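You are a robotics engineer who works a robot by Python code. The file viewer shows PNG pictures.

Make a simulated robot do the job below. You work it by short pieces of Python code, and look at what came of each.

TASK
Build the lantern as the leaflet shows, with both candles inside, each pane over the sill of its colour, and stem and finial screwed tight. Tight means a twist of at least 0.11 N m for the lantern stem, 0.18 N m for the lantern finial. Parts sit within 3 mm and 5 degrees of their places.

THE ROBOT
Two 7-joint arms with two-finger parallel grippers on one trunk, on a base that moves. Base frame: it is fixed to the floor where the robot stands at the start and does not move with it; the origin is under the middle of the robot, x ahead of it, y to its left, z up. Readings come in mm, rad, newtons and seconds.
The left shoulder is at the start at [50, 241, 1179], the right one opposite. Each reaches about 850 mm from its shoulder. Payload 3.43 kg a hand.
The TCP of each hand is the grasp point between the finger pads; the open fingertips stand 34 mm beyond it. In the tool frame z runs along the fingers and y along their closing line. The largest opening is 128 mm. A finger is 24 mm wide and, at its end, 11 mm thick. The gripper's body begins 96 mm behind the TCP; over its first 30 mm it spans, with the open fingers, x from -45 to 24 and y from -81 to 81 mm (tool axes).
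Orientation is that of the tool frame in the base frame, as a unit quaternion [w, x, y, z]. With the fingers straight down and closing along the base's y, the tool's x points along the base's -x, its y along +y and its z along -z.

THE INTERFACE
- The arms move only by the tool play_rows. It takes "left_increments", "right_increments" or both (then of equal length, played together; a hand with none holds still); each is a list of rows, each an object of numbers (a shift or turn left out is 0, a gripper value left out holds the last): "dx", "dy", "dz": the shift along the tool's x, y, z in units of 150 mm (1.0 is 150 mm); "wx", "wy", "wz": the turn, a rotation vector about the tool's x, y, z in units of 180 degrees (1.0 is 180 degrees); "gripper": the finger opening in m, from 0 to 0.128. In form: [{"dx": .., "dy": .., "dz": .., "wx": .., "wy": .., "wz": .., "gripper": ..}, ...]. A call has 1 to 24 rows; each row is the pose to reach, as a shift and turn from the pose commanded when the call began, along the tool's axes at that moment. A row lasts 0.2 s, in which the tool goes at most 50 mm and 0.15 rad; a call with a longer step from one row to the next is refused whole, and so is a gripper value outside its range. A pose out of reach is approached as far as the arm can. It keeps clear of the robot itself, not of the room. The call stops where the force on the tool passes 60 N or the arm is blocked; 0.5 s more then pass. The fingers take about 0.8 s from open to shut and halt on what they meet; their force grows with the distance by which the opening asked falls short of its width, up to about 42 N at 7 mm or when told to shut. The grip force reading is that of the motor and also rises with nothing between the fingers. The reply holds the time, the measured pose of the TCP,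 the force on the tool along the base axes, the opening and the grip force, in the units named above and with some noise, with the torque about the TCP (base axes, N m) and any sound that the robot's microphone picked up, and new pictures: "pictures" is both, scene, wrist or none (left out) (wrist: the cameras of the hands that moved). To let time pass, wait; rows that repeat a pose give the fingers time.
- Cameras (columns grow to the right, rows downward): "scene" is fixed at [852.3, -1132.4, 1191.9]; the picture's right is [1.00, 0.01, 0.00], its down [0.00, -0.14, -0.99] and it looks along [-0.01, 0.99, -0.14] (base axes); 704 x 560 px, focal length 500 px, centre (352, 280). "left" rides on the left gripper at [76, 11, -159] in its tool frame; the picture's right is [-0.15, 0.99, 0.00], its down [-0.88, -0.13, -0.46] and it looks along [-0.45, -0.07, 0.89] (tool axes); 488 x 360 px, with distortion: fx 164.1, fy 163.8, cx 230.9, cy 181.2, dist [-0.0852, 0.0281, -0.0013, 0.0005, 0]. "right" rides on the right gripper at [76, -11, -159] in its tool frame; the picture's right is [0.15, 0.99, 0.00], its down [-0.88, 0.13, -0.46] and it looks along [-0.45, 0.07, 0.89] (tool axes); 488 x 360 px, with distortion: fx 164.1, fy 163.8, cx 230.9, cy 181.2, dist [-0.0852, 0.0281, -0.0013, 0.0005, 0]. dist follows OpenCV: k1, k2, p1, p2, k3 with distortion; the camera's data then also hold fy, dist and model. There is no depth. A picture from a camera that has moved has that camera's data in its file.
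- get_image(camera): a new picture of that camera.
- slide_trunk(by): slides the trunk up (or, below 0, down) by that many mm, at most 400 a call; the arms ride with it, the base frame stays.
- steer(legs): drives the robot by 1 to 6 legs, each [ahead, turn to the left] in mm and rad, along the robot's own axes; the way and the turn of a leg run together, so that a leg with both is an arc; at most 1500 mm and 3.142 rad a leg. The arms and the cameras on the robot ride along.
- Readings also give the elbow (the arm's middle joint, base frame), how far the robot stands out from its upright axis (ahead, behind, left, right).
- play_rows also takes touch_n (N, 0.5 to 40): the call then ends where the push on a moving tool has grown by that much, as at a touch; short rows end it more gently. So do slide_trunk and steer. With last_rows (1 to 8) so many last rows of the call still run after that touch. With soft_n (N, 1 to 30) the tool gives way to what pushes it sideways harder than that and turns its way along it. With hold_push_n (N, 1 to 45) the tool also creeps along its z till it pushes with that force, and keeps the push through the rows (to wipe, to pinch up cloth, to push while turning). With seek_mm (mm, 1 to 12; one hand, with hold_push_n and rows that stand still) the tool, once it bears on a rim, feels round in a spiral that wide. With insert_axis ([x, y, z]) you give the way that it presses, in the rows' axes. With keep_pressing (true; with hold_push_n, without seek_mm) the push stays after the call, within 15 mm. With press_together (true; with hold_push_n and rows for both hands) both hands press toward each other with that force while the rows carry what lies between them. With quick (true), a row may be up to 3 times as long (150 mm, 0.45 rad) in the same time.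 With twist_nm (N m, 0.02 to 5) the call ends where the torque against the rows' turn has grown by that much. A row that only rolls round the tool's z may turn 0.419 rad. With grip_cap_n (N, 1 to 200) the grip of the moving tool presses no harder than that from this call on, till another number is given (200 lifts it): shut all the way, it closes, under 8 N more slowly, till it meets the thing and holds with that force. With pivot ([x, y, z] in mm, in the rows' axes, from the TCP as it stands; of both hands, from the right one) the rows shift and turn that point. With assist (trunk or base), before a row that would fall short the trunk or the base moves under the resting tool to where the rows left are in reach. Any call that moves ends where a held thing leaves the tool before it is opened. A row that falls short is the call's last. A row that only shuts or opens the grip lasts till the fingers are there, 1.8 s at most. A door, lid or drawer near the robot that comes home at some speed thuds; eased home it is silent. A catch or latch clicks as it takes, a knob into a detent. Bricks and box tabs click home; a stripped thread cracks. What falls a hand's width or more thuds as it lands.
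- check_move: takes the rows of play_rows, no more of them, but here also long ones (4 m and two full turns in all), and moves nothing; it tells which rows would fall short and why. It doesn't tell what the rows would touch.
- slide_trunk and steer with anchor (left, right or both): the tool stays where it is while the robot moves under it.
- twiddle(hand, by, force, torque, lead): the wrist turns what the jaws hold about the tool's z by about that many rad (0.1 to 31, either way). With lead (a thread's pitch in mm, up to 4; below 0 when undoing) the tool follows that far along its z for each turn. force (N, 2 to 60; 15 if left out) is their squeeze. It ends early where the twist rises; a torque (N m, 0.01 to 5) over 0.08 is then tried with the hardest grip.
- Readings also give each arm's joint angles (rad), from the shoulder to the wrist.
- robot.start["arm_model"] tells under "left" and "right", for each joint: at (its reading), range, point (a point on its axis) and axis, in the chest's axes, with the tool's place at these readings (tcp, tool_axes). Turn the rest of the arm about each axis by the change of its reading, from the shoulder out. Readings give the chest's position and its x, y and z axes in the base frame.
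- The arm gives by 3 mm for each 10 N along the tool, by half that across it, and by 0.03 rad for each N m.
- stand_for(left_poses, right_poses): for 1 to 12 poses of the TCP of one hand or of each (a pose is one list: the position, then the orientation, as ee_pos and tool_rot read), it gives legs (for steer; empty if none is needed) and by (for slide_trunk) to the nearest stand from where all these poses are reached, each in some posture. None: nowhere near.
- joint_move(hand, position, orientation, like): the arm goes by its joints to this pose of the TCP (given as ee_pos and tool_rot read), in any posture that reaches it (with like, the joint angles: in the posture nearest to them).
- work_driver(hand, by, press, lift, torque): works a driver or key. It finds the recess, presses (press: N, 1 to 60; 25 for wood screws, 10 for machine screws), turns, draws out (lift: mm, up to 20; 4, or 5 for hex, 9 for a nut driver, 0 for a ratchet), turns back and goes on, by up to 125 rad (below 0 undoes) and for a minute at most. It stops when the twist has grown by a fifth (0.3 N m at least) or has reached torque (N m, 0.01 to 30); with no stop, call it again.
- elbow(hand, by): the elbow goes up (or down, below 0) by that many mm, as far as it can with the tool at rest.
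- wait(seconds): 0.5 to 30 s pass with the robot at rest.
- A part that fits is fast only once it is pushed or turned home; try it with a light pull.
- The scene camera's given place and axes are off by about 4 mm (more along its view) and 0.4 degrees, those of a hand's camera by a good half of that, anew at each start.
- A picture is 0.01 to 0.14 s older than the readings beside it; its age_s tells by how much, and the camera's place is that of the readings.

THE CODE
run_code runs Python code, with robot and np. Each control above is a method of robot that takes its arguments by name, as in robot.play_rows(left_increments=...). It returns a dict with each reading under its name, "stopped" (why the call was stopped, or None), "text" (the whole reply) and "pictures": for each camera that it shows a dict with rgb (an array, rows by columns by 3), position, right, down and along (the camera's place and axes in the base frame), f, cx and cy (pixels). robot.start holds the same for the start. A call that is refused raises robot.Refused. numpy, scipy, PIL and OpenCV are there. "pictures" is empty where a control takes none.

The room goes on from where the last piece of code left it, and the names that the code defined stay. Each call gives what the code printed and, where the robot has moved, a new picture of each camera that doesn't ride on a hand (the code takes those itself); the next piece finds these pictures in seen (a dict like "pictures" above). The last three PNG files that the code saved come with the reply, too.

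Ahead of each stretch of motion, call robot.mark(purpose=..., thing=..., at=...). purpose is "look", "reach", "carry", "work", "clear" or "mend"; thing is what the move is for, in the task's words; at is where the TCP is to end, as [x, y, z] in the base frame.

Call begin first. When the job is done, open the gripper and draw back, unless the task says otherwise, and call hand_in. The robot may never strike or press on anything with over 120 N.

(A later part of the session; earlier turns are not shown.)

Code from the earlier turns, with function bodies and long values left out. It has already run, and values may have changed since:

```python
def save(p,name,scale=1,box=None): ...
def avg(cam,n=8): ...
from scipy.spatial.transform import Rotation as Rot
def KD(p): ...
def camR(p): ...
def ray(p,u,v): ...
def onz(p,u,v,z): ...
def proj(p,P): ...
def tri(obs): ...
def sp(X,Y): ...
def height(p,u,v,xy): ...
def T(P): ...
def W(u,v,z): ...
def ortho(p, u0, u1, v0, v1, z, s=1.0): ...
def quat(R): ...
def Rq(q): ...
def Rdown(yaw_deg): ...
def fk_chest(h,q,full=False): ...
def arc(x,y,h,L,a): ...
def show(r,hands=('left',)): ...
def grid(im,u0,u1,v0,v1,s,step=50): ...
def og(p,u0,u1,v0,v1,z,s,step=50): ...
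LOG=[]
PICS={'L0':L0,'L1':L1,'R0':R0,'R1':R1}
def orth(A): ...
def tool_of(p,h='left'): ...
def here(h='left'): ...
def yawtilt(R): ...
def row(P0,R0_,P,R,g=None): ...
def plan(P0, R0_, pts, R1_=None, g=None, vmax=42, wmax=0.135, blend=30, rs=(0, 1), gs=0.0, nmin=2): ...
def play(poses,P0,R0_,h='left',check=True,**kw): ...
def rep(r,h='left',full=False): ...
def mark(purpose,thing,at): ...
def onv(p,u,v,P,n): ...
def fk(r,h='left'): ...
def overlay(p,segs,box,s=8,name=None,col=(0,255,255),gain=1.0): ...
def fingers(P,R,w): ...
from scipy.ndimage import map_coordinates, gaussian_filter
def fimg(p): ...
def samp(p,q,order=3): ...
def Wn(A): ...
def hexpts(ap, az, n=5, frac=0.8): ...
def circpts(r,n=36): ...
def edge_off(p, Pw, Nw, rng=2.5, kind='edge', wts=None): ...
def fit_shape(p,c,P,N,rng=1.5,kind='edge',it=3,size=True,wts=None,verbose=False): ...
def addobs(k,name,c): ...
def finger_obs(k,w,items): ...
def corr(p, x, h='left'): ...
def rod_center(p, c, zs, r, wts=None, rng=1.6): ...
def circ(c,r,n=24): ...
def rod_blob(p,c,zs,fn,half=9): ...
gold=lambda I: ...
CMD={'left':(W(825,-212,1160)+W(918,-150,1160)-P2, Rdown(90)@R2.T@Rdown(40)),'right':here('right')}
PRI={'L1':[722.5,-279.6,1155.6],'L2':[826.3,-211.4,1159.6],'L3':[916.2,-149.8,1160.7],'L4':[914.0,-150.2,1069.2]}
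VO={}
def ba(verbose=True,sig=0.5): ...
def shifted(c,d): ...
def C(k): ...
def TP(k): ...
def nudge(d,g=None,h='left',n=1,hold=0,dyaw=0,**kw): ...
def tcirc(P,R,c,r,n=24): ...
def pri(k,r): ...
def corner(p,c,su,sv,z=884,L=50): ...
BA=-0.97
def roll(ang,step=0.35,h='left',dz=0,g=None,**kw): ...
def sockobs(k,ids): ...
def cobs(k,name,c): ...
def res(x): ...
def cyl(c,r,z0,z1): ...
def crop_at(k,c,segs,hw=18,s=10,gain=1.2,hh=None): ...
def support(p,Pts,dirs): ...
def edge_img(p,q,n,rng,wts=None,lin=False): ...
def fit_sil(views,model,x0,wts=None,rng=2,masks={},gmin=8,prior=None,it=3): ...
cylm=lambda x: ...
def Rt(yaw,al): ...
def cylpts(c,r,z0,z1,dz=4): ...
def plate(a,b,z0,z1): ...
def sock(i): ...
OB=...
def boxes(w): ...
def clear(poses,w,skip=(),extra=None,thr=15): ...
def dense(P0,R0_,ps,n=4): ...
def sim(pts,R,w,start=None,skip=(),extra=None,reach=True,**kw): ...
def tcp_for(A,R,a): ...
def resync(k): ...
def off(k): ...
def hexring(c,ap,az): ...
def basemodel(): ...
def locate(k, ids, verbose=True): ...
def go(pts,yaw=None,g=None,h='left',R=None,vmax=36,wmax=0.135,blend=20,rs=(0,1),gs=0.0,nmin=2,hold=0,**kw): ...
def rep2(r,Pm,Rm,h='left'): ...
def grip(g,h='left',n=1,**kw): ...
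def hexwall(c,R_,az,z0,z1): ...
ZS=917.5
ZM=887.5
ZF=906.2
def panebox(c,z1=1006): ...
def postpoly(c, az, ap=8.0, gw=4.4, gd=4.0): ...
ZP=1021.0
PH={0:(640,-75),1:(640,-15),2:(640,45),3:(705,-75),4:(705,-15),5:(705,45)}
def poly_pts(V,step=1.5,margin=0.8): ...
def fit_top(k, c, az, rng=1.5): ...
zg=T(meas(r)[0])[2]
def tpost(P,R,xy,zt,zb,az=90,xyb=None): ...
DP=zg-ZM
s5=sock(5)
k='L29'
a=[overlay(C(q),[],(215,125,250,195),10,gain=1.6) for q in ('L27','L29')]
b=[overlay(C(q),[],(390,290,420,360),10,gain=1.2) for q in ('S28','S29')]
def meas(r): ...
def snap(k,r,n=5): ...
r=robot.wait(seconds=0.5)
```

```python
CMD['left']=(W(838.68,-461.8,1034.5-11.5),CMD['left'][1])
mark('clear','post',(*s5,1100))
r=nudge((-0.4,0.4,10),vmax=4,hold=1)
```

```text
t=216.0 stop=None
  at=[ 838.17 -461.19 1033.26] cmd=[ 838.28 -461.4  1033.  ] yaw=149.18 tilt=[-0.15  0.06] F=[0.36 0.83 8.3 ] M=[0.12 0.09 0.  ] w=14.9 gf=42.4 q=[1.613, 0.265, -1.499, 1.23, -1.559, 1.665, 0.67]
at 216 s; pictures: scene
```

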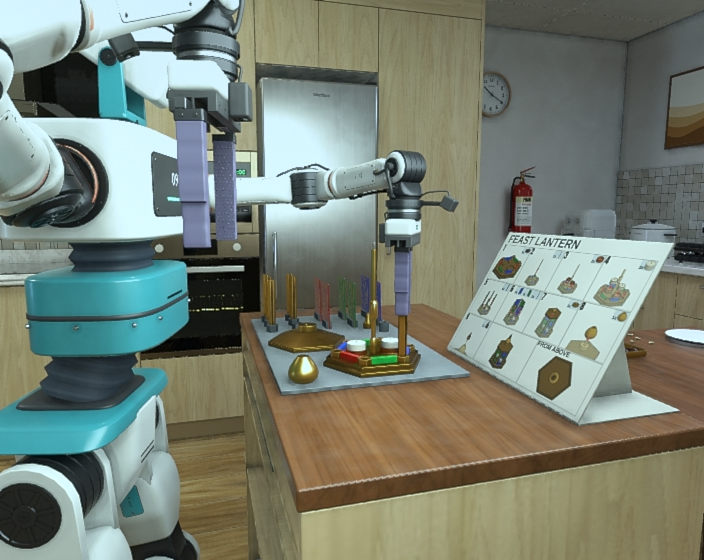

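```python
CMD['left']=(W(838.28,-461.4,1029.7),CMD['left'][1])
ZT=1039.5
def release_post(i,up=4):
    r=nudge((0,0,up),g=28,hold=2,vmax=3); OB[f'set{i}']=cylpts(sock(i),9,ZF,ZT); return r
def reach_post(j,yaw,via,k,rs=(0.2,0.85)):
    c=T(CMD['left'][0]); path=[np.r_[c[:2],1098]]+via+[(*PH[j],1094),(*PH[j],1066)]
    sim(path,Rdown(yaw),28,rs=rs,blend=18,vmax=40)
    mark('reach','post',(*PH[j],ZP-5))
    r=go(path,yaw=yaw,rs=rs,blend=18,vmax=40)
    snap(k,r); P,R=TP(k); x_,sc=fit_top(k,(*PH[j],ZP),30); print('top',x_,sc)
    overlay(C(k),fingers(P,R,28)+[Wn(postpoly((*x_[:2],ZP),x_[2]))],(170,110,300,220),6,'a.png',gain=1.2)
    return x_,sc
r=release_post(5)
PH={0:(638.8,-74.5),1:(638.8,-14.5),2:(638.8,45.5),3:(703.8,-74.5),4:(703.8,-14.5),5:(703.8,45.5)}
c=T(CMD['left'][0]); path=[np.r_[c[:2],1098],(755,-462,1098),(700,-330,1098),(*PH[0],1094),(*PH[0],1066)]
sim(path,Rdown(120),28,rs=(0.2,0.85),blend=18,vmax=40)
```

```text
t=216.9 stop=None
  at=[ 837.44 -460.93 1032.69] cmd=[ 838.28 -461.4  1033.7 ] yaw=149.27 tilt=[-0.11  0.09] F=[-0.24 -0.45 -1.  ] M=[ 0.01 -0.    0.  ] w=27.9 gf=0.1 q=[1.611, 0.267, -1.499, 1.236, -1.56, 1.662, 0.674]
17 rows every row is in reach {'set5': (3.7, 'tip-1', 8), 'post0': (11.8, 'tip-1', 67)}
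at 217 s; pictures: scene
```

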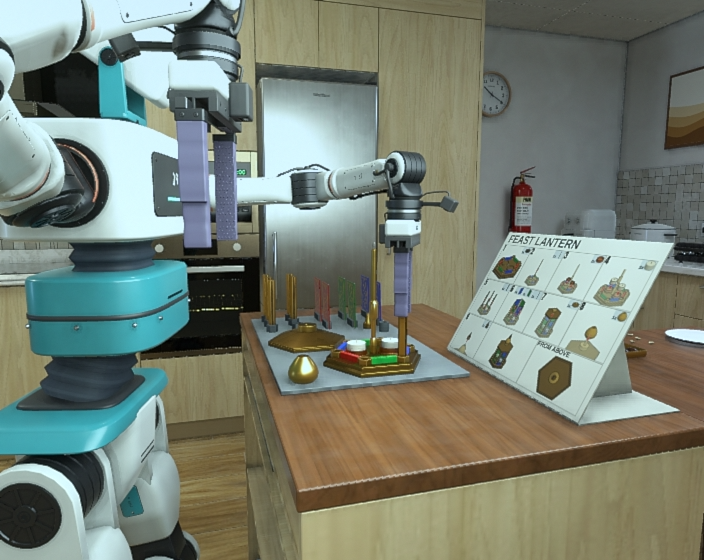

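```python
def plan(P0,R0_,pts,R1_=None,g=None,vmax=42,wmax=0.135,blend=30,rs=(0,1),gs=0.0,nmin=2,acc=17):
    Q=[P0]+[W(*p) for p in pts]; path=[Q[0]]
    for i in range(1,len(Q)-1):
        a,b,c=Q[i-1],Q[i],Q[i+1]; la,lc=np.linalg.norm(b-a),np.linalg.norm(c-b)
        if la<1e-6 or lc<1e-6: continue
        bl=blend[i-1] if np.ndim(blend) else blend
        r_=min(bl,la*(0.9 if i==1 else .5),lc*(0.9 if i==len(Q)-2 else .5)); s_=b+(a-b)/la*r_; e_=b+(c-b)/lc*r_
        for t in np.linspace(0,1,25): path.append((1-t)**2*s_+2*t*(1-t)*b+t*t*e_)
    path.append(Q[-1]); path=np.array(path)
    s=np.r_[0,np.cumsum(np.linalg.norm(np.diff(path,axis=0),axis=1)+1e-9)]; L=s[-1]
    if R1_ is None: R1_=R0_
    rv=Rot.from_matrix(R1_@R0_.T).as_rotvec(); ang=np.linalg.norm(rv)
    if L<1:
        n=max(nmin,int(np.ceil(ang/wmax))); f=np.arange(1,n+1)/n; S=f*L
    else:
        m=400; ss=np.linspace(0,L,m+1); ds=L/m; Pp=np.array([np.interp(ss,s,path[:,j]) for j in range(3)]).T
        tt=np.gradient(Pp,ds,axis=0); kap=gaussian_filter(np.linalg.norm(np.gradient(tt,ds,axis=0),axis=1),2)
        v=np.minimum(vmax,np.sqrt(acc*1.3/(kap+1e-9))); inr=(ss>=rs[0]*L-ds)&(ss<=rs[1]*L+ds)
        if ang>1e-4: v[inr]=np.minimum(v[inr],wmax/ang*L*(rs[1]-rs[0]))
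        v[0]=v[-1]=0.3
        for i in range(m): v[i+1]=min(v[i+1],np.sqrt(v[i]**2+2*acc*ds))
        for i in range(m,0,-1): v[i-1]=min(v[i-1],np.sqrt(v[i]**2+2*acc*0.8*ds))
        tm=np.r_[0,np.cumsum(2*ds/(v[1:]+v[:-1]))]; n=max(nmin,int(np.ceil(tm[-1]-1e-6))); S=np.interp(np.arange(1,n+1)/n*tm[-1],tm,ss); f=S/L
    out=[]
    for a,b in zip(S,f):
        P=np.array([np.interp(a,s,path[:,j]) for j in range(3)]); fr=np.clip((b-rs[0])/(rs[1]-rs[0]),0,1)
        out.append((P,Rot.from_rotvec(rv*fr).as_matrix()@R0_,g if (g is not None and b>=gs) else None))
    return out
def reach_post(j,yaw,via,k,rs=(0.2,0.85),dry=False):
    c=T(CMD['left'][0]); path=[np.r_[c[:2],1104]]+via+[(*PH[j],1102),(*PH[j],1066)]
    kw=dict(rs=rs,blend=[22]+[50]*len(via)+[20],vmax=42)
    sim(path,Rdown(yaw),28,**kw)
    if dry: return
    mark('reach','post',(*PH[j],ZP-5))
    r=go(path,yaw=yaw,**kw)
    snap(k,r); P,R=TP(k); x_,sc=fit_top(k,(*PH[j],ZP),30); print('top',x_,sc)
    overlay(C(k),fingers(P,R,28)+[Wn(postpoly((*x_[:2],ZP),x_[2]))],(170,110,300,220),6,'a.png',gain=1.2)
    return x_,sc
reach_post(0,120,[(745,-466,1104)],'L30',dry=True)
```

```text
19 rows every row is in reach {'set5': (4.9, 'tip-1', 8), 'post0': (11.8, 'tip-1', 75)}
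at 217 s; pictures: scene
```

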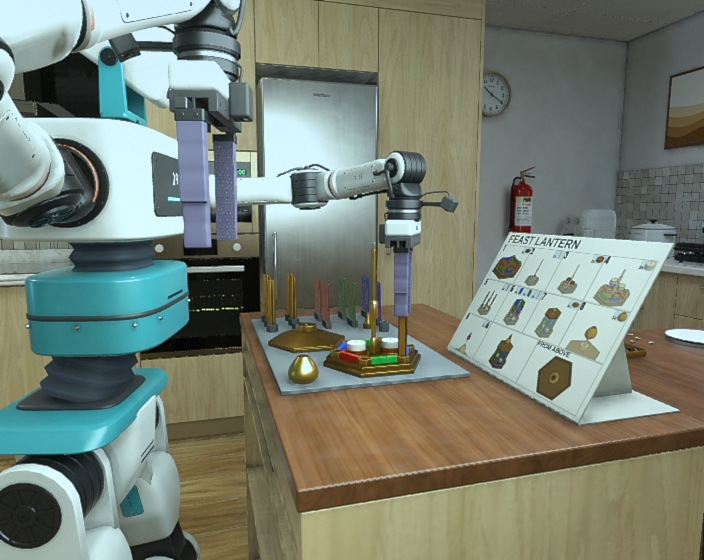

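```python
x_,sc=reach_post(0,120,[(745,-466,1104)],'L30')
PICS['S30']=avg('scene',4)
def take_post(j,x_,k,k2):
    global zg,DP
    o=off(k)*[0.8,0.8,0.6]
    r=go([np.array([x_[0],x_[1],ZP+28])+o,np.array([x_[0],x_[1],ZP-5])+o],vmax=18,blend=8)
    r=grip(0); snap(k2,r); P,R=TP(k2); zg=T(P)[2]; DP=zg-ZM
    x2,sc=fit_top(k2,(*T(P)[:2],ZP),30); tt=R.T@(W(*x2[:2],ZP)-P); bb=R.T@(W(*x2[:2],ZM)-P); print('top in tool',tt,'foot',bb,x2[2],sc)
    del OB[f'post{j}']; return r,np.array([bb[0],0,DP])
def carry_post(i,yaw,via,k,ids,foot,rs=(0.15,0.8),zc=1086):
    c=T(CMD['left'][0]); s_=sock(i); zh=ZS+6+DP
    path=[np.r_[c[:2],zc]]+[(*v,zc) for v in via]+[(*s_,zc),(*s_,zh)]
    kw=dict(rs=rs,blend=[28]+[45]*len(via)+[14],vmax=40)
    sim(path,Rdown(yaw),15,extra={'post':([-9.2,-8,-5],[9.2,8,DP])},**kw)
    mark('carry','post',(*s_,ZF+DP))
    r=go(path,yaw=yaw,**kw)
    snap(k,r); print(locate(k,ids)); P,R=TP(k); b=T(P+R@foot); Pc,Rc=CMD['left']; bc=T(Pc+Rc@foot)
    print('foot seen',b[:2]-s_,'foot commanded',bc[:2]-s_)
    a=crop_at(k,(*s_,ZS),basemodel()+tpost(P,R,foot[:2],-5,DP,-90)[1:],hw=18,s=16,gain=1.3); b_=crop_at(k,(*s_,ZS),[],hw=18,s=16,gain=1.3)
    PICS['S'+k[1:]]=avg('scene',4); c_=crop_at('S'+k[1:],(*s_,ZS+8),[],hw=12,hh=18,s=16)
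    save(np.hstack([a,b_,c_]),'b.png')
    return b[:2]-s_,bc[:2]-s_
if sc>0.8 and np.hypot(*(x_[:2]-PH[0]))<4:
    r,foot=take_post(0,x_,'L30','L31')
    if 13.5<r['left_grip_width']<17: e1,e2=carry_post(4,90+BA,[(690,-380)],'L32',[3,0],foot)
overlay(C('S30'),[],(340,230,440,385),6,'c.png')
```

```text
19 rows every row is in reach {'set5': (4.9, 'tip-1', 8), 'post0': (11.8, 'tip-1', 75)}
t=221.2 stop=None
  at=[ 639.27  -76.12 1066.72] cmd=[ 638.8  -74.5 1066. ] yaw=119.92 tilt=[-0.14  0.22] F=[-0.07  0.12 -0.1 ] M=[ 0.04 -0.02  0.01] w=27.9 gf=0.0 q=[1.63, 1.772, -1.307, 2.368, -1.346, 1.805, -0.185]
top [638.62 -74.22  29.57] 0.95
t=222.4 stop=None
  at=[ 637.25  -73.45 1015.02] cmd=[ 638.24  -72.92 1015.57] yaw=120.02 tilt=[-0.1   0.16] F=[-0.16  0.15 -0.1 ] M=[0.02 0.01 0.01] w=27.9 gf=0.1 q=[1.524, 1.824, -1.426, 2.407, -1.489, 1.632, -0.222]
t=223.2 stop=None
  at=[ 637.48  -73.44 1014.9 ] cmd=[ 638.24  -72.92 1015.57] yaw=120.04 tilt=[-0.06  0.17] F=[ 0.73 -0.01  0.4 ] M=[-0.01  0.01  0.01] w=14.8 gf=42.3 q=[1.524, 1.824, -1.426, 2.407, -1.491, 1.63, -0.222]
top in tool [ 1.69  0.02 -6.1 ] foot [  2.11   0.1  127.4 ] 28.226676030414097 0.69
17 rows every row is in reach {'sills': (7.5, 'post', 67)}
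t=227.1 stop=None
  at=[ 763.79 -461.1  1049.62] cmd=[ 763.45 -460.37 1050.9 ] yaw=89.02 tilt=[-0.03  0.23] F=[-0.17  0.47 -0.2 ] M=[-0.   -0.01  0.01] w=14.7 gf=41.8 q=[1.625, 0.335, -1.456, 1.559, -1.522, 1.709, -0.117]
  sock 3 [-0.14 -0.29] 0.08 0.54
  sock 0 [-0.82 -1.62] -0.67 0.65
[ 764.26 -460.14 1049.62]
foot seen [ 0.72 -1.37] foot commanded [-0.04 -2.11]
at 227 s; pictures: scene, a.png, b.png, c.png
```

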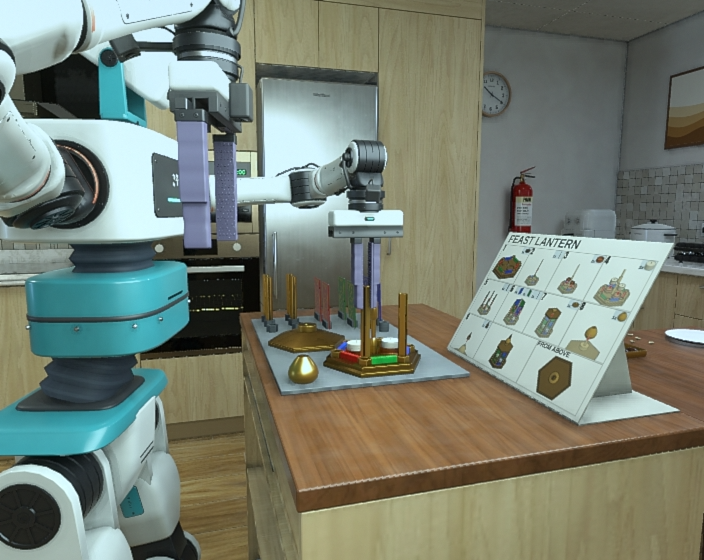

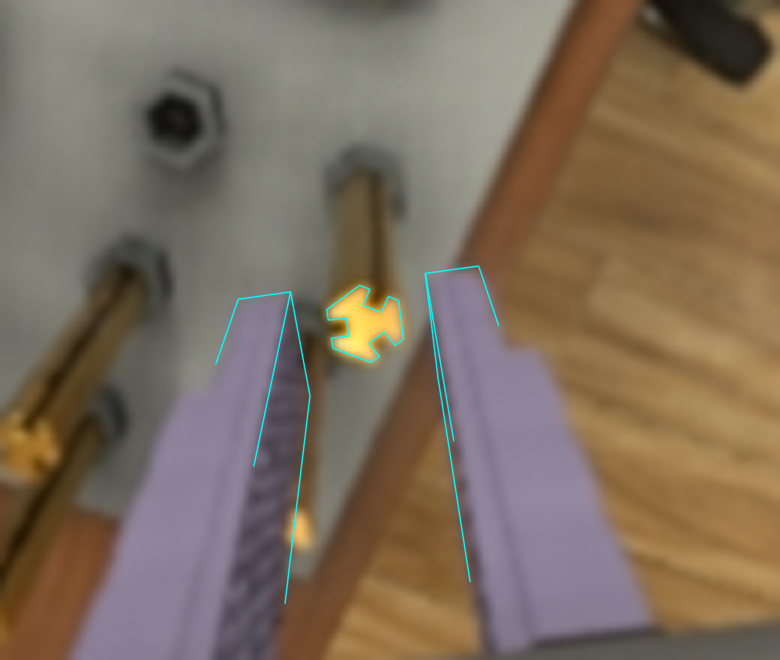

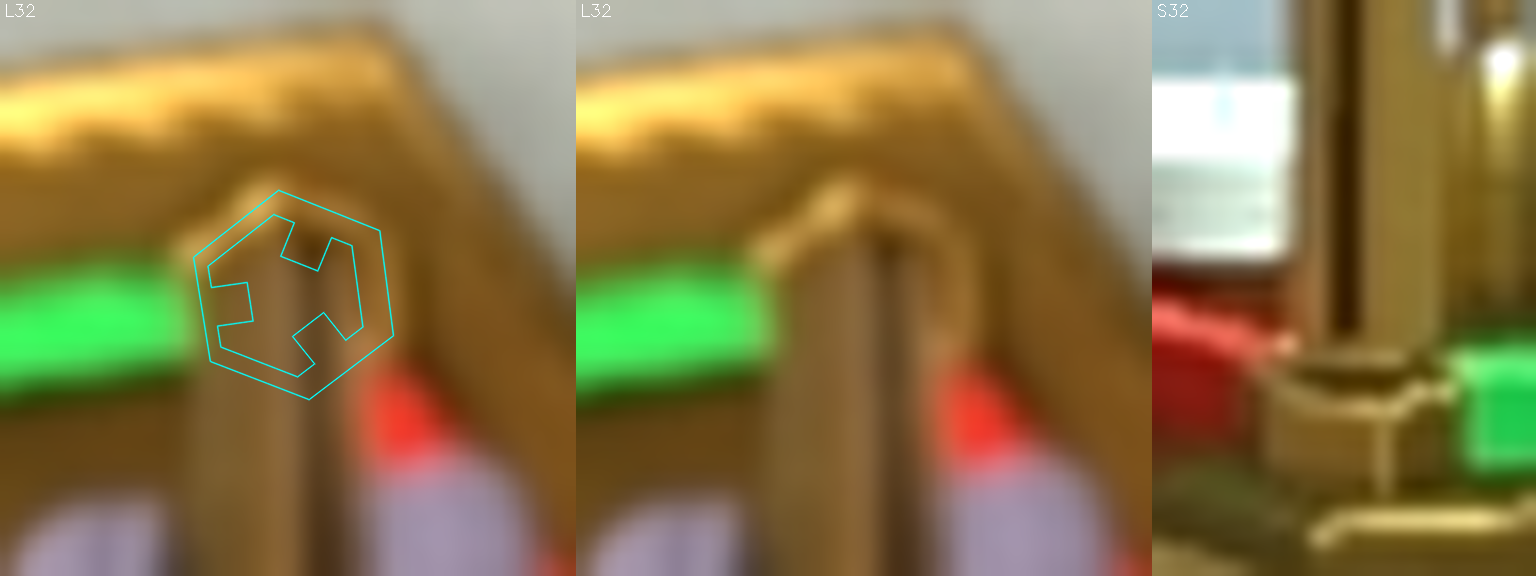

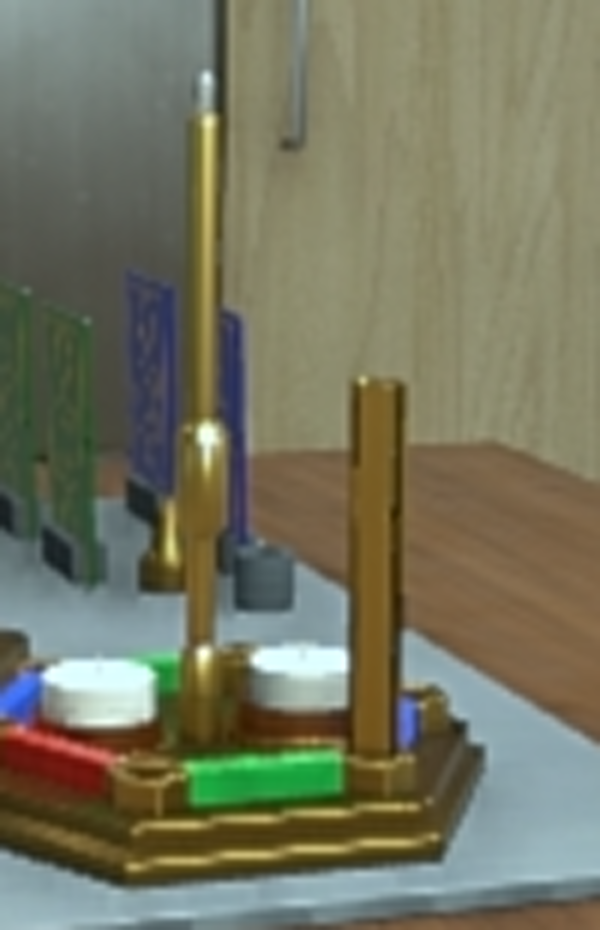

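```python
def seat_post(d):
    c=T(CMD['left'][0])
    r=go([c+[*d,-3],c+[*d,-22]],vmax=3.2,blend=1.5,touch_n=6)
    zb=T(meas(r)[0])[2]-DP; print('post bottom',round(zb,1)); return r,zb
r,zb=seat_post([-0.4,0.9])
```

```text
t=229.3 stop=stopped in row 8 (left hand): the force on the tool changed by as much as was asked; the comman
  at=[ 763.07 -459.25 1033.37] cmd=[ 763.05 -459.47 1033.41] yaw=89.15 tilt=[0.02 0.42] F=[0.48 1.94 0.6 ] M=[ 0.11 -0.02  0.01] w=14.7 gf=41.6 q=[1.599, 0.342, -1.473, 1.573, -1.546, 1.684, -0.113]
post bottom 906.0
at 229 s; pictures: scene
```

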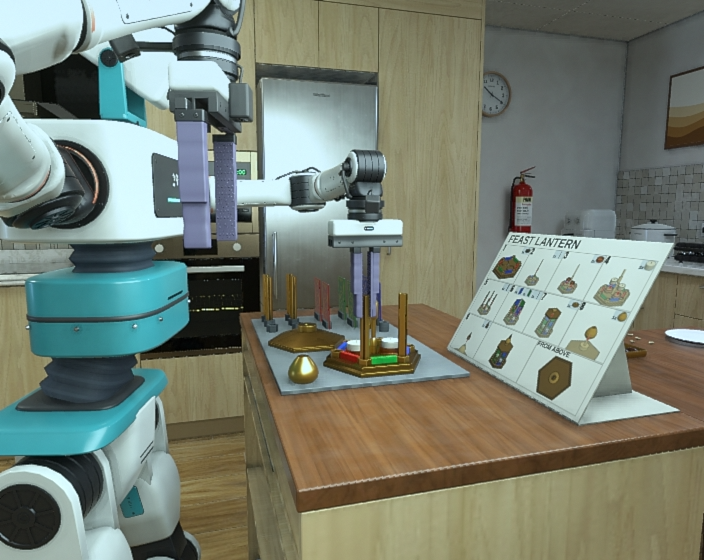

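```python
def release_post(i,d=(0,0,0)):
    mark('clear','post',(*sock(i),1104))
    r=nudge(d,g=28,hold=2,vmax=3); OB[f'set{i}']=cylpts(sock(i),9,ZF,ZT); return r
r=release_post(4,(0.1,0.5,0))
x_,sc=reach_post(4,180,[(715,-420,1104)],'L33',rs=(0.17,0.9))
def take_post(j,x_,k,k2):
    global zg,DP
    o=off(k)*[0.6,0.6,0.6]
    r=go([np.array([x_[0],x_[1],ZP+28])+o,np.array([x_[0],x_[1],ZP-5])+o],vmax=18,blend=8)
    r=grip(0); snap(k2,r); P,R=TP(k2); zg=T(P)[2]; DP=zg-ZM
    x2,sc=fit_top(k2,(*T(P)[:2],ZP),30); b1=R.T@(W(*x2[:2],ZM)-P); b2=R.T@(W(*x_[:2],ZM)-P); print('foot in tool',b1,b2,x2[2],round(sc,2))
    del OB[f'post{j}']; return r,np.array([(b1[0]+b2[0])/2,0,DP])
if sc>0.8 and np.hypot(*(x_[:2]-PH[4]))<4:
    r,foot=take_post(4,x_,'L33','L34')
    if 13.5<r['left_grip_width']<17: e1,e2=carry_post(0,150+BA,[(712,-130),(868,-300)],'L35',[1],foot)
```

```text
t=230.5 stop=None
  at=[ 762.63 -459.12 1032.76] cmd=[ 763.15 -458.97 1033.41] yaw=89.03 tilt=[-0.08 -0.08] F=[-0.26  0.18 -0.6 ] M=[-0.01 -0.01  0.03] w=27.8 gf=0.0 q=[1.595, 0.347, -1.47, 1.578, -1.546, 1.679, -0.115]
20 rows every row is in reach {'set4': (4.3, 'tip-1', 8), 'post4': (11.9, 'tip1', 79)}
t=235.1 stop=None
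  at=[ 703.88  -14.82 1067.12] cmd=[ 703.8  -14.5 1066. ] yaw=179.81 tilt=[-0.08  0.02] F=[-0.45  0.24  0.6 ] M=[-0.03  0.03  0.  ] w=27.8 gf=0.0 q=[1.688, 1.723, -1.412, 2.056, -1.456, 1.82, 0.585]
top [704.23 -14.61  29.58] 0.77
at 235 s; pictures: scene, a.png
```

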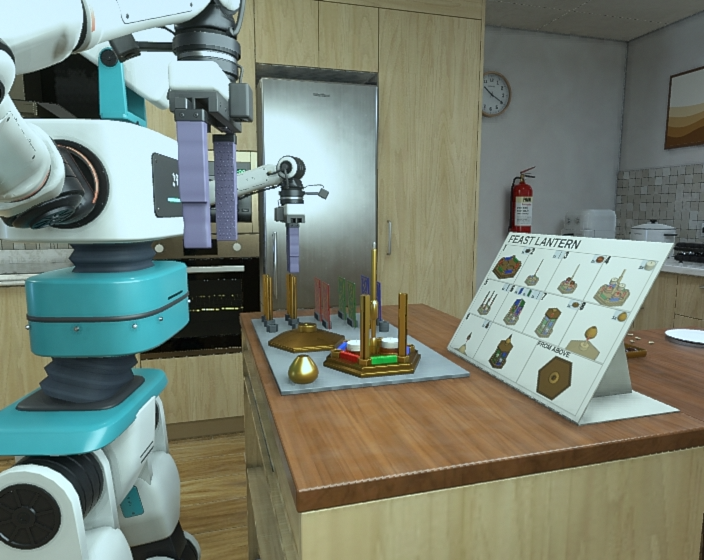

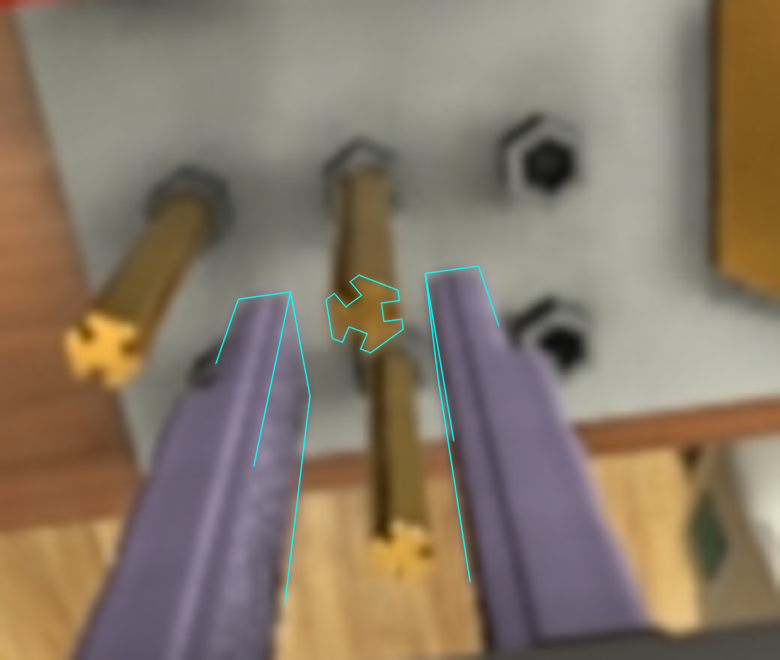

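```python
print(fit_top('L33',(*PH[5],ZP),30),fit_top('L33',(*PH[1],ZP),30))
r,foot=take_post(4,x_,'L33','L34')
if 13.5<r['left_grip_width']<17: e1,e2=carry_post(0,150+BA,[(712,-130),(868,-300)],'L35',[1],foot)
```

```text
(array([704.13,  45.28,  29.17]), np.float64(0.96)) (array([639.65, -14.62,  30.47]), np.float64(0.7))
t=236.3 stop=None
  at=[ 703.78  -14.07 1016.96] cmd=[ 704.18  -14.42 1015.33] yaw=179.91 tilt=[-0.01 -0.01] F=[0.71 0.62 0.5 ] M=[ 0.02 -0.02 -0.01] w=27.8 gf=0.0 q=[1.602, 1.754, -1.497, 2.082, -1.524, 1.663, 0.569]
t=237.1 stop=None
  at=[ 703.68  -14.03 1016.71] cmd=[ 704.18  -14.42 1015.33] yaw=179.90 tilt=[ 0.01 -0.02] F=[0.91 0.25 0.5 ] M=[-0.02 -0.    0.04] w=15.2 gf=42.3 q=[1.6, 1.754, -1.497, 2.082, -1.524, 1.663, 0.569]
foot in tool [ -2.8    1.04 129.21] [  0.54   0.52 129.21] 20.3337638404615 0.35
18 rows every row is in reach {'canA': (9.4, 'post', 66), 'sills': (7.5, 'post', 71), 'cupA': (6.5, 'post', 71)}
t=241.3 stop=None
  at=[ 876.81 -397.05 1052.22] cmd=[ 877.03 -397.33 1052.71] yaw=149.23 tilt=[-0.33  0.28] F=[-0.19  0.06 -0.6 ] M=[-0.04 -0.01 -0.02] w=15.1 gf=42.2 q=[1.655, 0.394, -1.501, 1.197, -1.532, 1.698, 0.511]
  sock 1 [1.92 2.02] 1.09 1.13
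[ 874.89 -399.07 1052.22]
foot seen [-3.85 -0.52] foot commanded [-0.97  0.58]
at 241 s; pictures: scene, b.png
```

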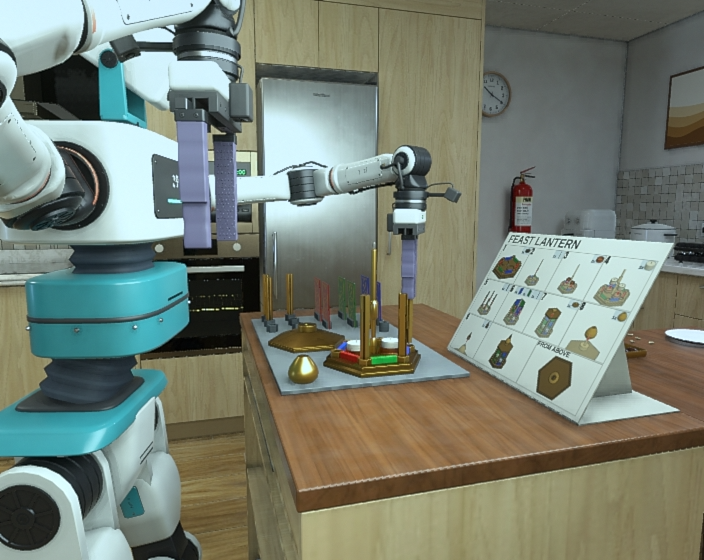

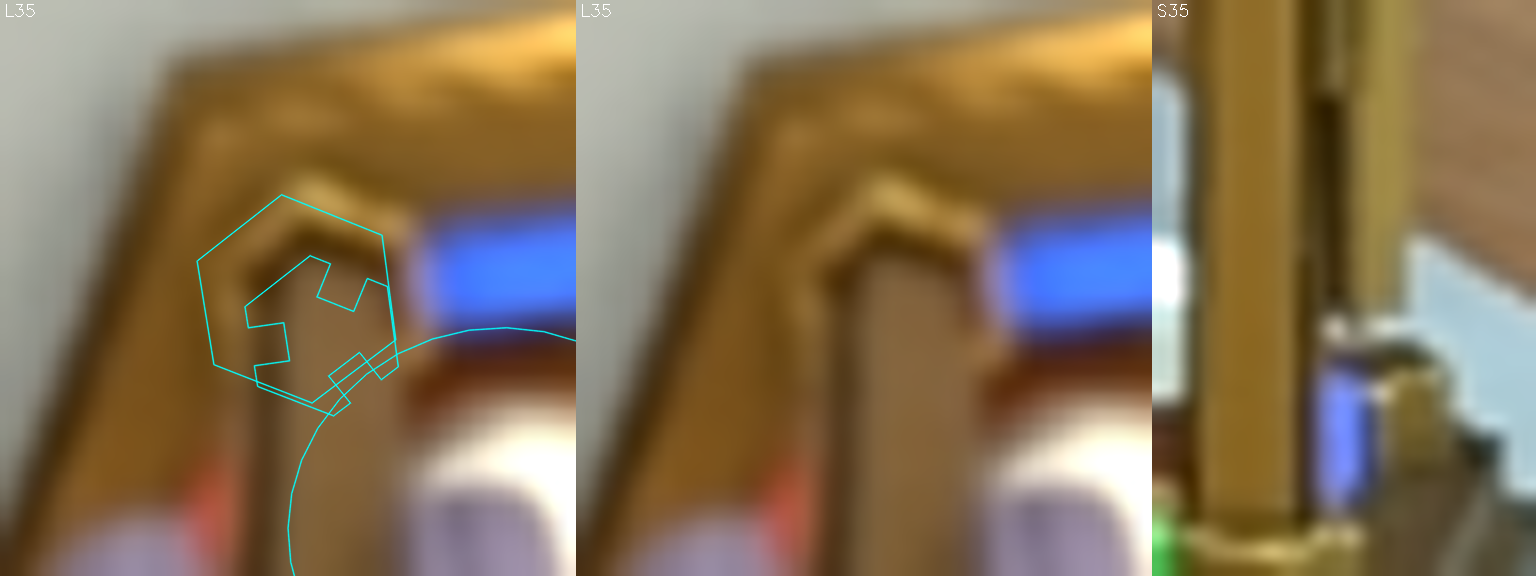

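```python
r,zb=seat_post([0.3,-0.3])
```

```text
t=243.6 stop=stopped in row 8 (left hand): the force on the tool changed by as much as was asked; the comman
  at=[ 877.1  -397.08 1034.69] cmd=[ 877.33 -397.63 1034.63] yaw=149.19 tilt=[-0.15  0.28] F=[1.12 0.6  0.4 ] M=[-0.01 -0.08  0.01] w=15.1 gf=42.3 q=[1.627, 0.398, -1.513, 1.208, -1.55, 1.669, 0.517]
post bottom 905.5
at 244 s; pictures: scene
```

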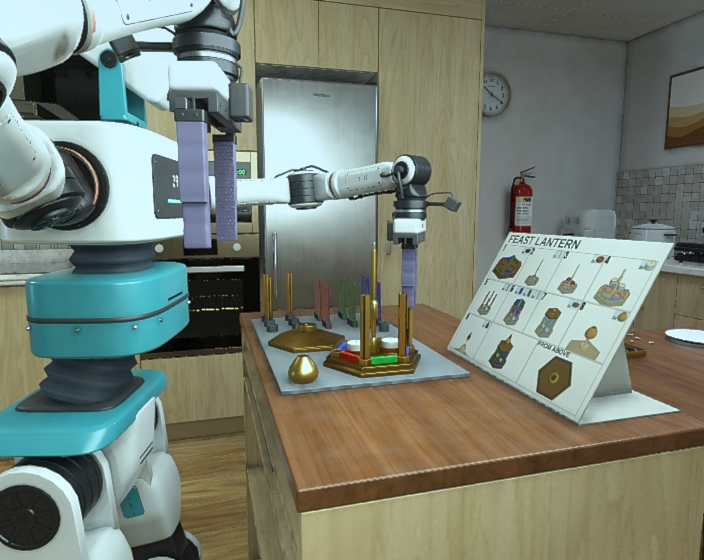

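```python
def take_post(j,x_,k,k2):
    global zg,DP
    o=off(k)*[0.6,0.6,0.6]
    r=go([np.array([x_[0],x_[1],ZP+28])+o,np.array([x_[0],x_[1],ZP-5])+o],vmax=18,blend=8)
    r=grip(0); snap(k2,r); P,R=TP(k2); zg=T(P)[2]; DP=zg-ZM
    x2,sc=fit_top(k2,(*T(P)[:2],ZP),30); b1=R.T@(W(*x2[:2],ZM)-P); b2=R.T@(W(*x_[:2],ZM)-P); print('foot in tool',b1,b2,x2[2],round(sc,2))
    del OB[f'post{j}']; return r,np.array([(b1[0]+b2[0])/2 if sc>0.75 else b2[0]*0.8,0,DP])
def carry_post(i,yaw,via,k,foot,rs=(0.15,0.8),zc=1086):
    c=T(CMD['left'][0]); s_=sock(i); zh=ZS+6+DP; t_=s_-T(Rdown(yaw)@foot)[:2]
    path=[np.r_[c[:2],zc]]+[(*v,zc) for v in via]+[(*t_,zc),(*t_,zh)]
    kw=dict(rs=rs,blend=[28]+[45]*len(via)+[14],vmax=40)
    sim(path,Rdown(yaw),15,extra={'post':([-9.2,-8,-5],[9.2,8,DP])},**kw)
    mark('carry','post',(*s_,ZF+DP))
    r=go(path,yaw=yaw,**kw)
    snap(k,r); P,R=TP(k); b=T(P+R@foot)
    print('foot seen',b[:2]-s_)
    a=crop_at(k,(*s_,ZS),basemodel()+tpost(P,R,foot[:2],-5,DP,-90)[1:],hw=18,s=16,gain=1.3); b_=crop_at(k,(*s_,ZS),[],hw=18,s=16,gain=1.3)
    PICS['S'+k[1:]]=avg('scene',4); c_=crop_at('S'+k[1:],(*s_,ZS+8),[],hw=12,hh=18,s=16)
    save(np.hstack([a,b_,c_]),'b.png')
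    return b[:2]-s_
r=release_post(0,(0.2,0.2,0))
x_,sc=reach_post(1,120,[(868,-300,1104)],'L36')
if sc>0.7 and np.hypot(*(x_[:2]-PH[1]))<3:
    r,foot=take_post(1,x_,'L36','L37')
    if 13.5<r['left_grip_width']<17: e1=carry_post(3,150+BA,[(655,-150)],'L38',foot)
```

```text
t=244.8 stop=None
  at=[ 877.13 -397.06 1034.65] cmd=[ 877.53 -397.43 1034.63] yaw=149.20 tilt=[-0.19  0.28] F=[-0.14 -0.48 -0.4 ] M=[-0.06  0.02  0.01] w=27.7 gf=0.0 q=[1.627, 0.398, -1.513, 1.208, -1.55, 1.669, 0.517]
18 rows every row is in reach {'set0': (4.4, 'tip1', 8), 'post1': (11.8, 'tip-1', 71)}
t=248.8 stop=None
  at=[ 638.29  -13.14 1066.83] cmd=[ 638.8  -14.5 1066. ] yaw=119.94 tilt=[-0.38  0.05] F=[ 0.46 -0.56 -0.4 ] M=[-0.01 -0.03 -0.02] w=27.7 gf=0.1 q=[1.644, 1.92, -1.332, 2.255, -1.389, 1.831, -0.452]
top [638.11 -14.65  29.61] 0.95
t=250.0 stop=None
  at=[ 637.57  -14.17 1016.9 ] cmd=[ 638.42  -15.47 1015.5 ] yaw=119.96 tilt=[-0.33  0.16] F=[ 0.29  0.96 -0.1 ] M=[-0.03  0.03 -0.04] w=27.7 gf=0.1 q=[1.564, 1.962, -1.461, 2.295, -1.497, 1.653, -0.469]
t=250.8 stop=None
  at=[ 637.79  -14.17 1016.89] cmd=[ 638.42  -15.47 1015.5 ] yaw=119.95 tilt=[-0.21  0.23] F=[ 1.06  0.41 -0.3 ] M=[ 0.03 -0.11 -0.02] w=14.8 gf=42.0 q=[1.564, 1.962, -1.461, 2.297, -1.499, 1.653, -0.469]
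foot in tool [  1.48   0.1  129.39] [  1.26  -0.17 129.39] 28.276608630170465 0.64
17 rows every row is in reach {'canB': (10.4, 'post', 67), 'sills': (7.5, 'post', 67), 'cupB': (7.3, 'post', 67)}
t=254.6 stop=None
  at=[ 726.48 -395.01 1051.67] cmd=[ 726.19 -394.27 1052.89] yaw=148.71 tilt=[0.12 0.06] F=[ 0.42 -0.34  0.1 ] M=[-0.01  0.01  0.02] w=14.7 gf=42.1 q=[1.653, 0.562, -1.461, 1.873, -1.459, 1.698, 1.016]
foot seen [ 0.57 -0.61]
at 255 s; pictures: scene, a.png, b.png
```

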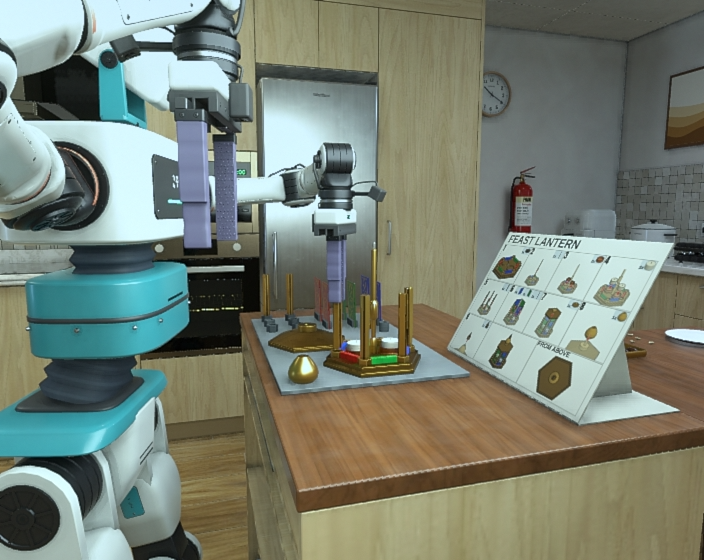

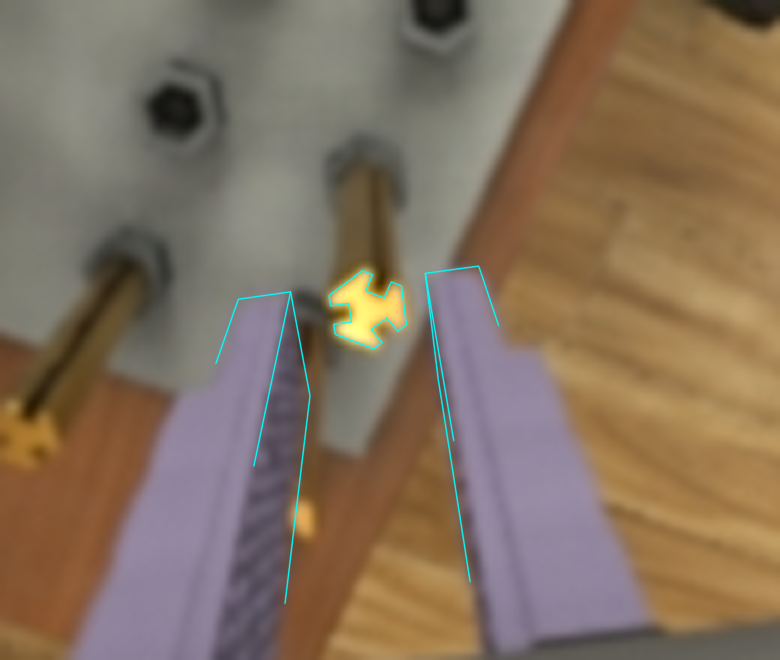

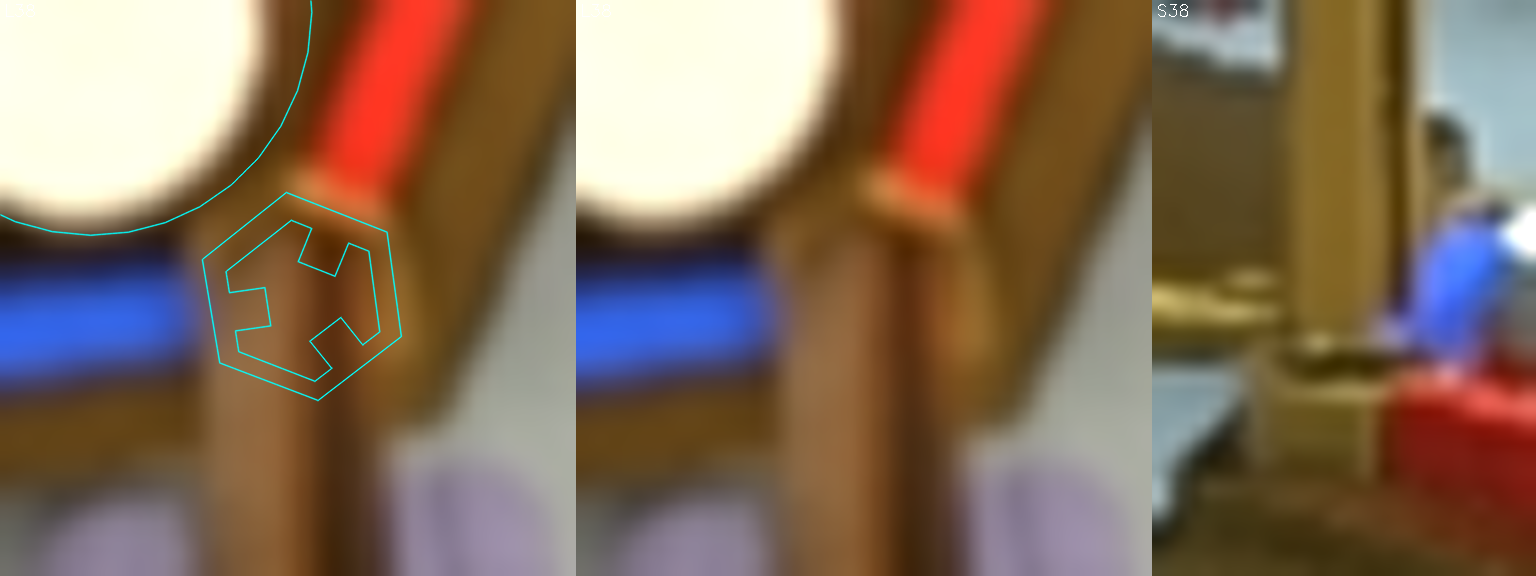

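```python
r,zb=seat_post(-0.5*e1)
if zb<908:
    F=T(r['left_wrist_force']); r=release_post(3,(0.2*F[0],0.2*F[1],0))
    x_,sc=reach_post(5,180,[],'L39')
    if sc>0.7 and np.hypot(*(x_[:2]-PH[5]))<3:
        r,foot=take_post(5,x_,'L39','L40')
        if 13.5<r['left_grip_width']<17: e1=carry_post(1,210+BA,[(712,-140)],'L41',foot)
```

```text
t=256.9 stop=stopped in row 8 (left hand): the force on the tool changed by as much as was asked; the comman
  at=[ 725.92 -393.33 1035.01] cmd=[ 725.9  -393.97 1034.96] yaw=149.25 tilt=[0.05 0.1 ] F=[-0.5   0.78  0.4 ] M=[-0.   -0.01  0.02] w=14.7 gf=42.0 q=[1.62, 0.571, -1.48, 1.887, -1.494, 1.672, 1.025]
post bottom 905.6
t=257.9 stop=None
  at=[ 725.97 -393.32 1035.04] cmd=[ 725.8  -393.81 1034.96] yaw=149.26 tilt=[0.03 0.11] F=[-0.07  0.12 -0.4 ] M=[-0.04  0.02  0.  ] w=28.0 gf=0.0 q=[1.62, 0.571, -1.48, 1.887, -1.494, 1.672, 1.025]
17 rows every row is in reach {'set3': (4.7, 'tip1', 8), 'post5': (11.9, 'tip1', 67)}
t=261.7 stop=None
  at=[ 703.8    45.94 1066.53] cmd=[ 703.8   45.5 1066. ] yaw=179.92 tilt=[-0.17 -0.05] F=[-0.85 -0.06  0.5 ] M=[-0.01 -0.02 -0.03] w=28.0 gf=0.0 q=[1.653, 1.798, -1.372, 1.92, -1.491, 1.841, 0.368]
top [704.18  45.39  32.61] 0.7
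at 262 s; pictures: scene, a.png
```

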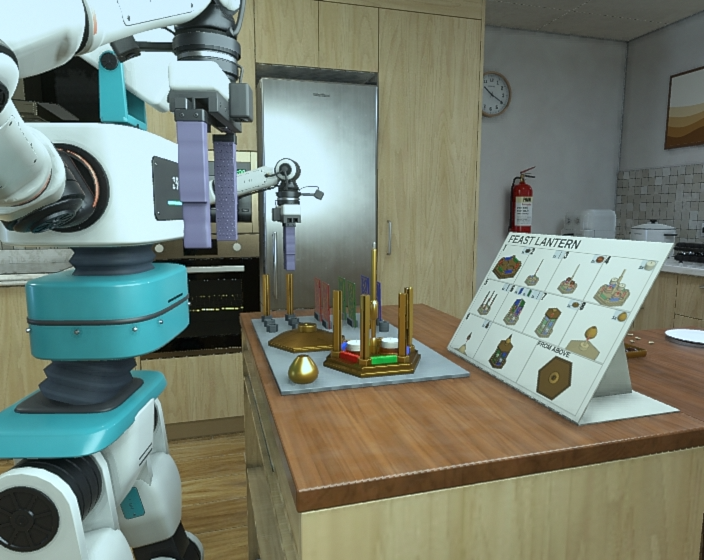

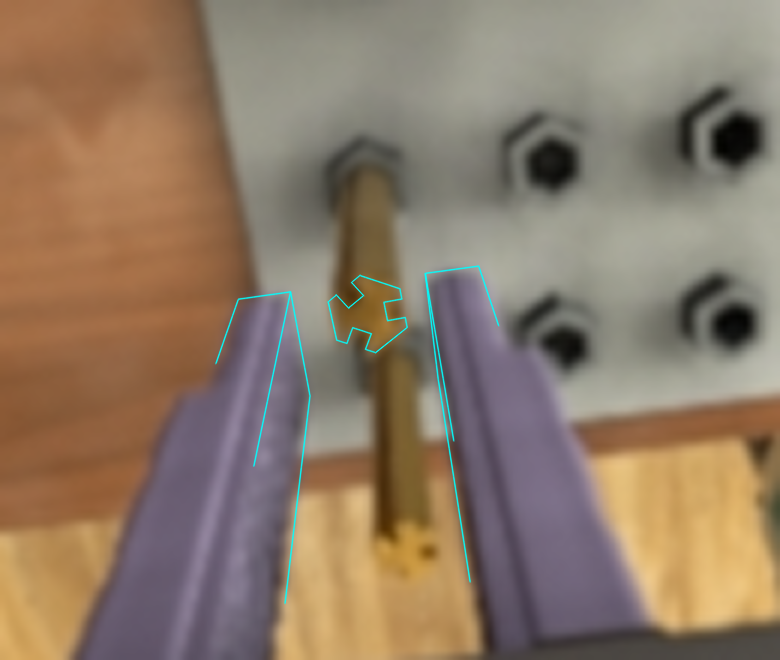

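```python
r,foot=take_post(5,x_,'L39','L40')
if 13.5<r['left_grip_width']<17: e1=carry_post(1,210+BA,[(712,-150)],'L41',foot)
```

```text
t=262.8 stop=None
  at=[ 704.38   45.   1016.26] cmd=[ 704.18   45.13 1015.68] yaw=179.82 tilt=[-0.28 -0.02] F=[-0.27  0.5   0.  ] M=[-0.01 -0.03  0.02] w=28.0 gf=0.1 q=[1.667, 1.829, -1.553, 1.951, -1.552, 1.684, 0.36]
t=263.6 stop=None
  at=[ 704.37   45.01 1016.17] cmd=[ 704.18   45.13 1015.68] yaw=179.81 tilt=[-0.24 -0.  ] F=[0.93 0.66 0.8 ] M=[0.01 0.01 0.02] w=14.9 gf=42.5 q=[1.665, 1.829, -1.553, 1.951, -1.552, 1.682, 0.36]
foot in tool [  0.44   1.1  128.67] [  0.35  -0.38 128.67] 31.372753561974882 0.45
17 rows every row is in reach {'sills': (7.5, 'post', 67)}
t=267.4 stop=None
  at=[ 839.42 -330.78 1052.74] cmd=[ 840.39 -331.88 1052.17] yaw=-150.95 tilt=[-0.19  0.13] F=[-0.45  0.24 -0.5 ] M=[-0.01 -0.03  0.01] w=14.9 gf=41.5 q=[1.67, 0.653, -1.51, 1.532, -1.496, 1.698, 1.635]
foot seen [-1.4  1.4]
at 267 s; pictures: scene, b.png
```

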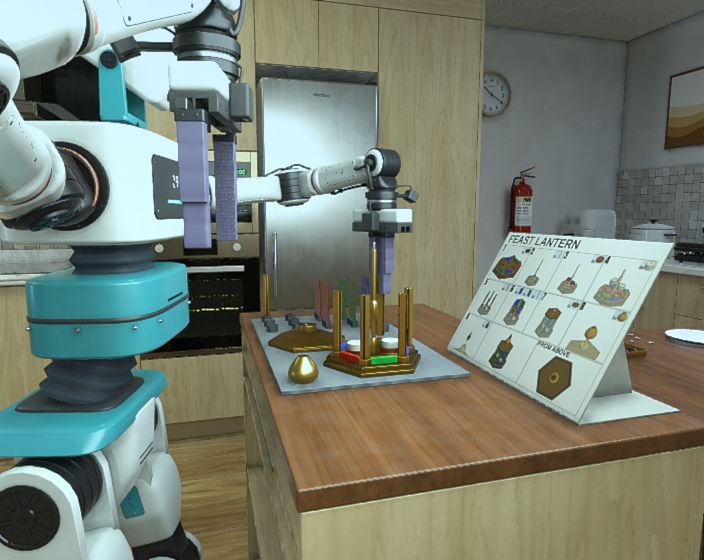

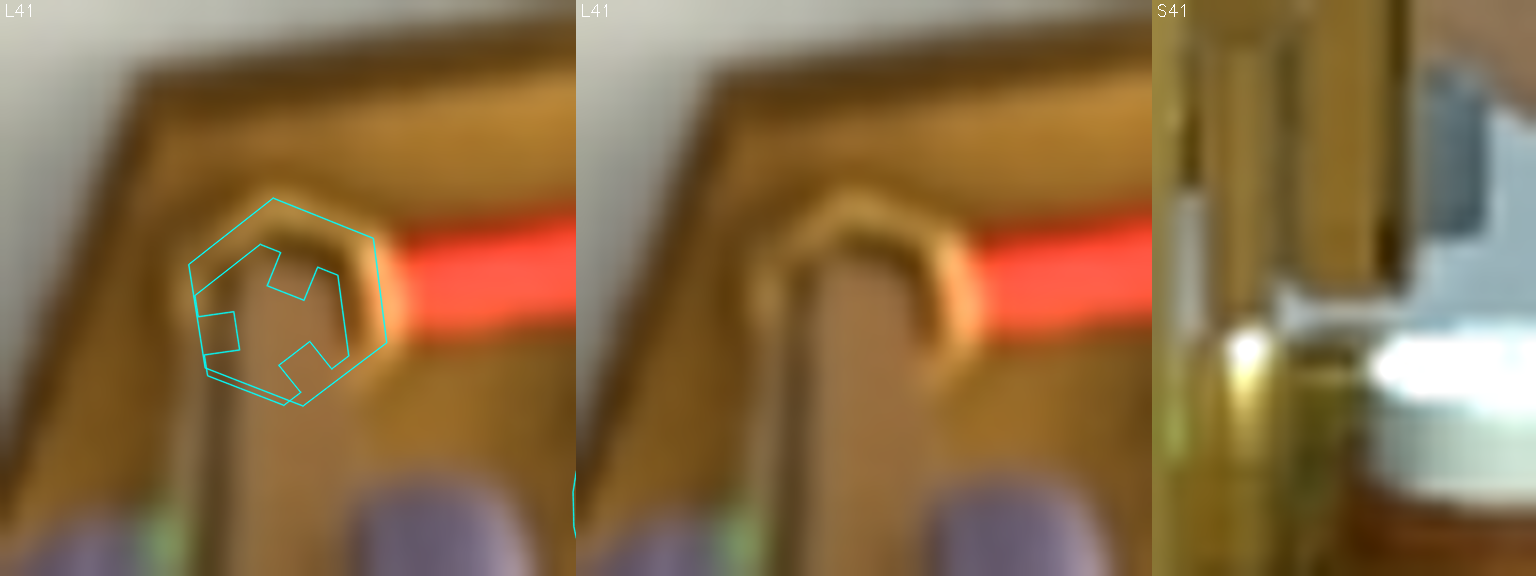

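```python
r,zb=seat_post(-0.6*e1)
if zb<908:
    F=T(r['left_wrist_force']); r=release_post(1,(0.2*F[0],0.2*F[1],0))
    x_,sc=reach_post(2,180,[],'L42')
    if sc>0.6 and np.hypot(*(x_[:2]-PH[2]))<2:
        r,foot=take_post(2,x_,'L42','L43')
        if 13.5<r['left_grip_width']<17: e1=carry_post(2,150+BA,[(690,-140)],'L44',foot)
```

```text
t=269.8 stop=stopped in row 8 (left hand): the force on the tool changed by as much as was asked; the comman
  at=[ 840.67 -332.42 1033.33] cmd=[ 841.23 -332.73 1033.27] yaw=-150.90 tilt=[-0.09  0.29] F=[ 0.68 -0.52  0.  ] M=[ 0.03 -0.03  0.01] w=14.9 gf=42.7 q=[1.637, 0.653, -1.524, 1.538, -1.52, 1.665, 1.635]
post bottom 904.7
t=271.2 stop=None
  at=[ 840.93 -332.62 1033.21] cmd=[ 841.37 -332.83 1033.27] yaw=-150.90 tilt=[-0.19  0.21] F=[ 0.48  0.9  -0.5 ] M=[ 0.04 -0.01  0.03] w=27.9 gf=0.0 q=[1.637, 0.651, -1.524, 1.538, -1.522, 1.663, 1.637]
17 rows every row is in reach {'set1': (3.7, 'tip-1', 0), 'post2': (11.9, 'tip1', 67)}
t=275.1 stop=None
  at=[ 638.39   46.19 1067.35] cmd=[ 638.8   45.5 1066. ] yaw=179.91 tilt=[-0.04  0.37] F=[ 0.51 -0.05 -0.4 ] M=[0.   0.01 0.01] w=27.9 gf=0.0 q=[1.508, 2.028, -1.257, 2.124, -1.414, 1.775, 0.354]
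top [639.16  45.37  29.86] 0.46
at 275 s; pictures: scene, a.png
```

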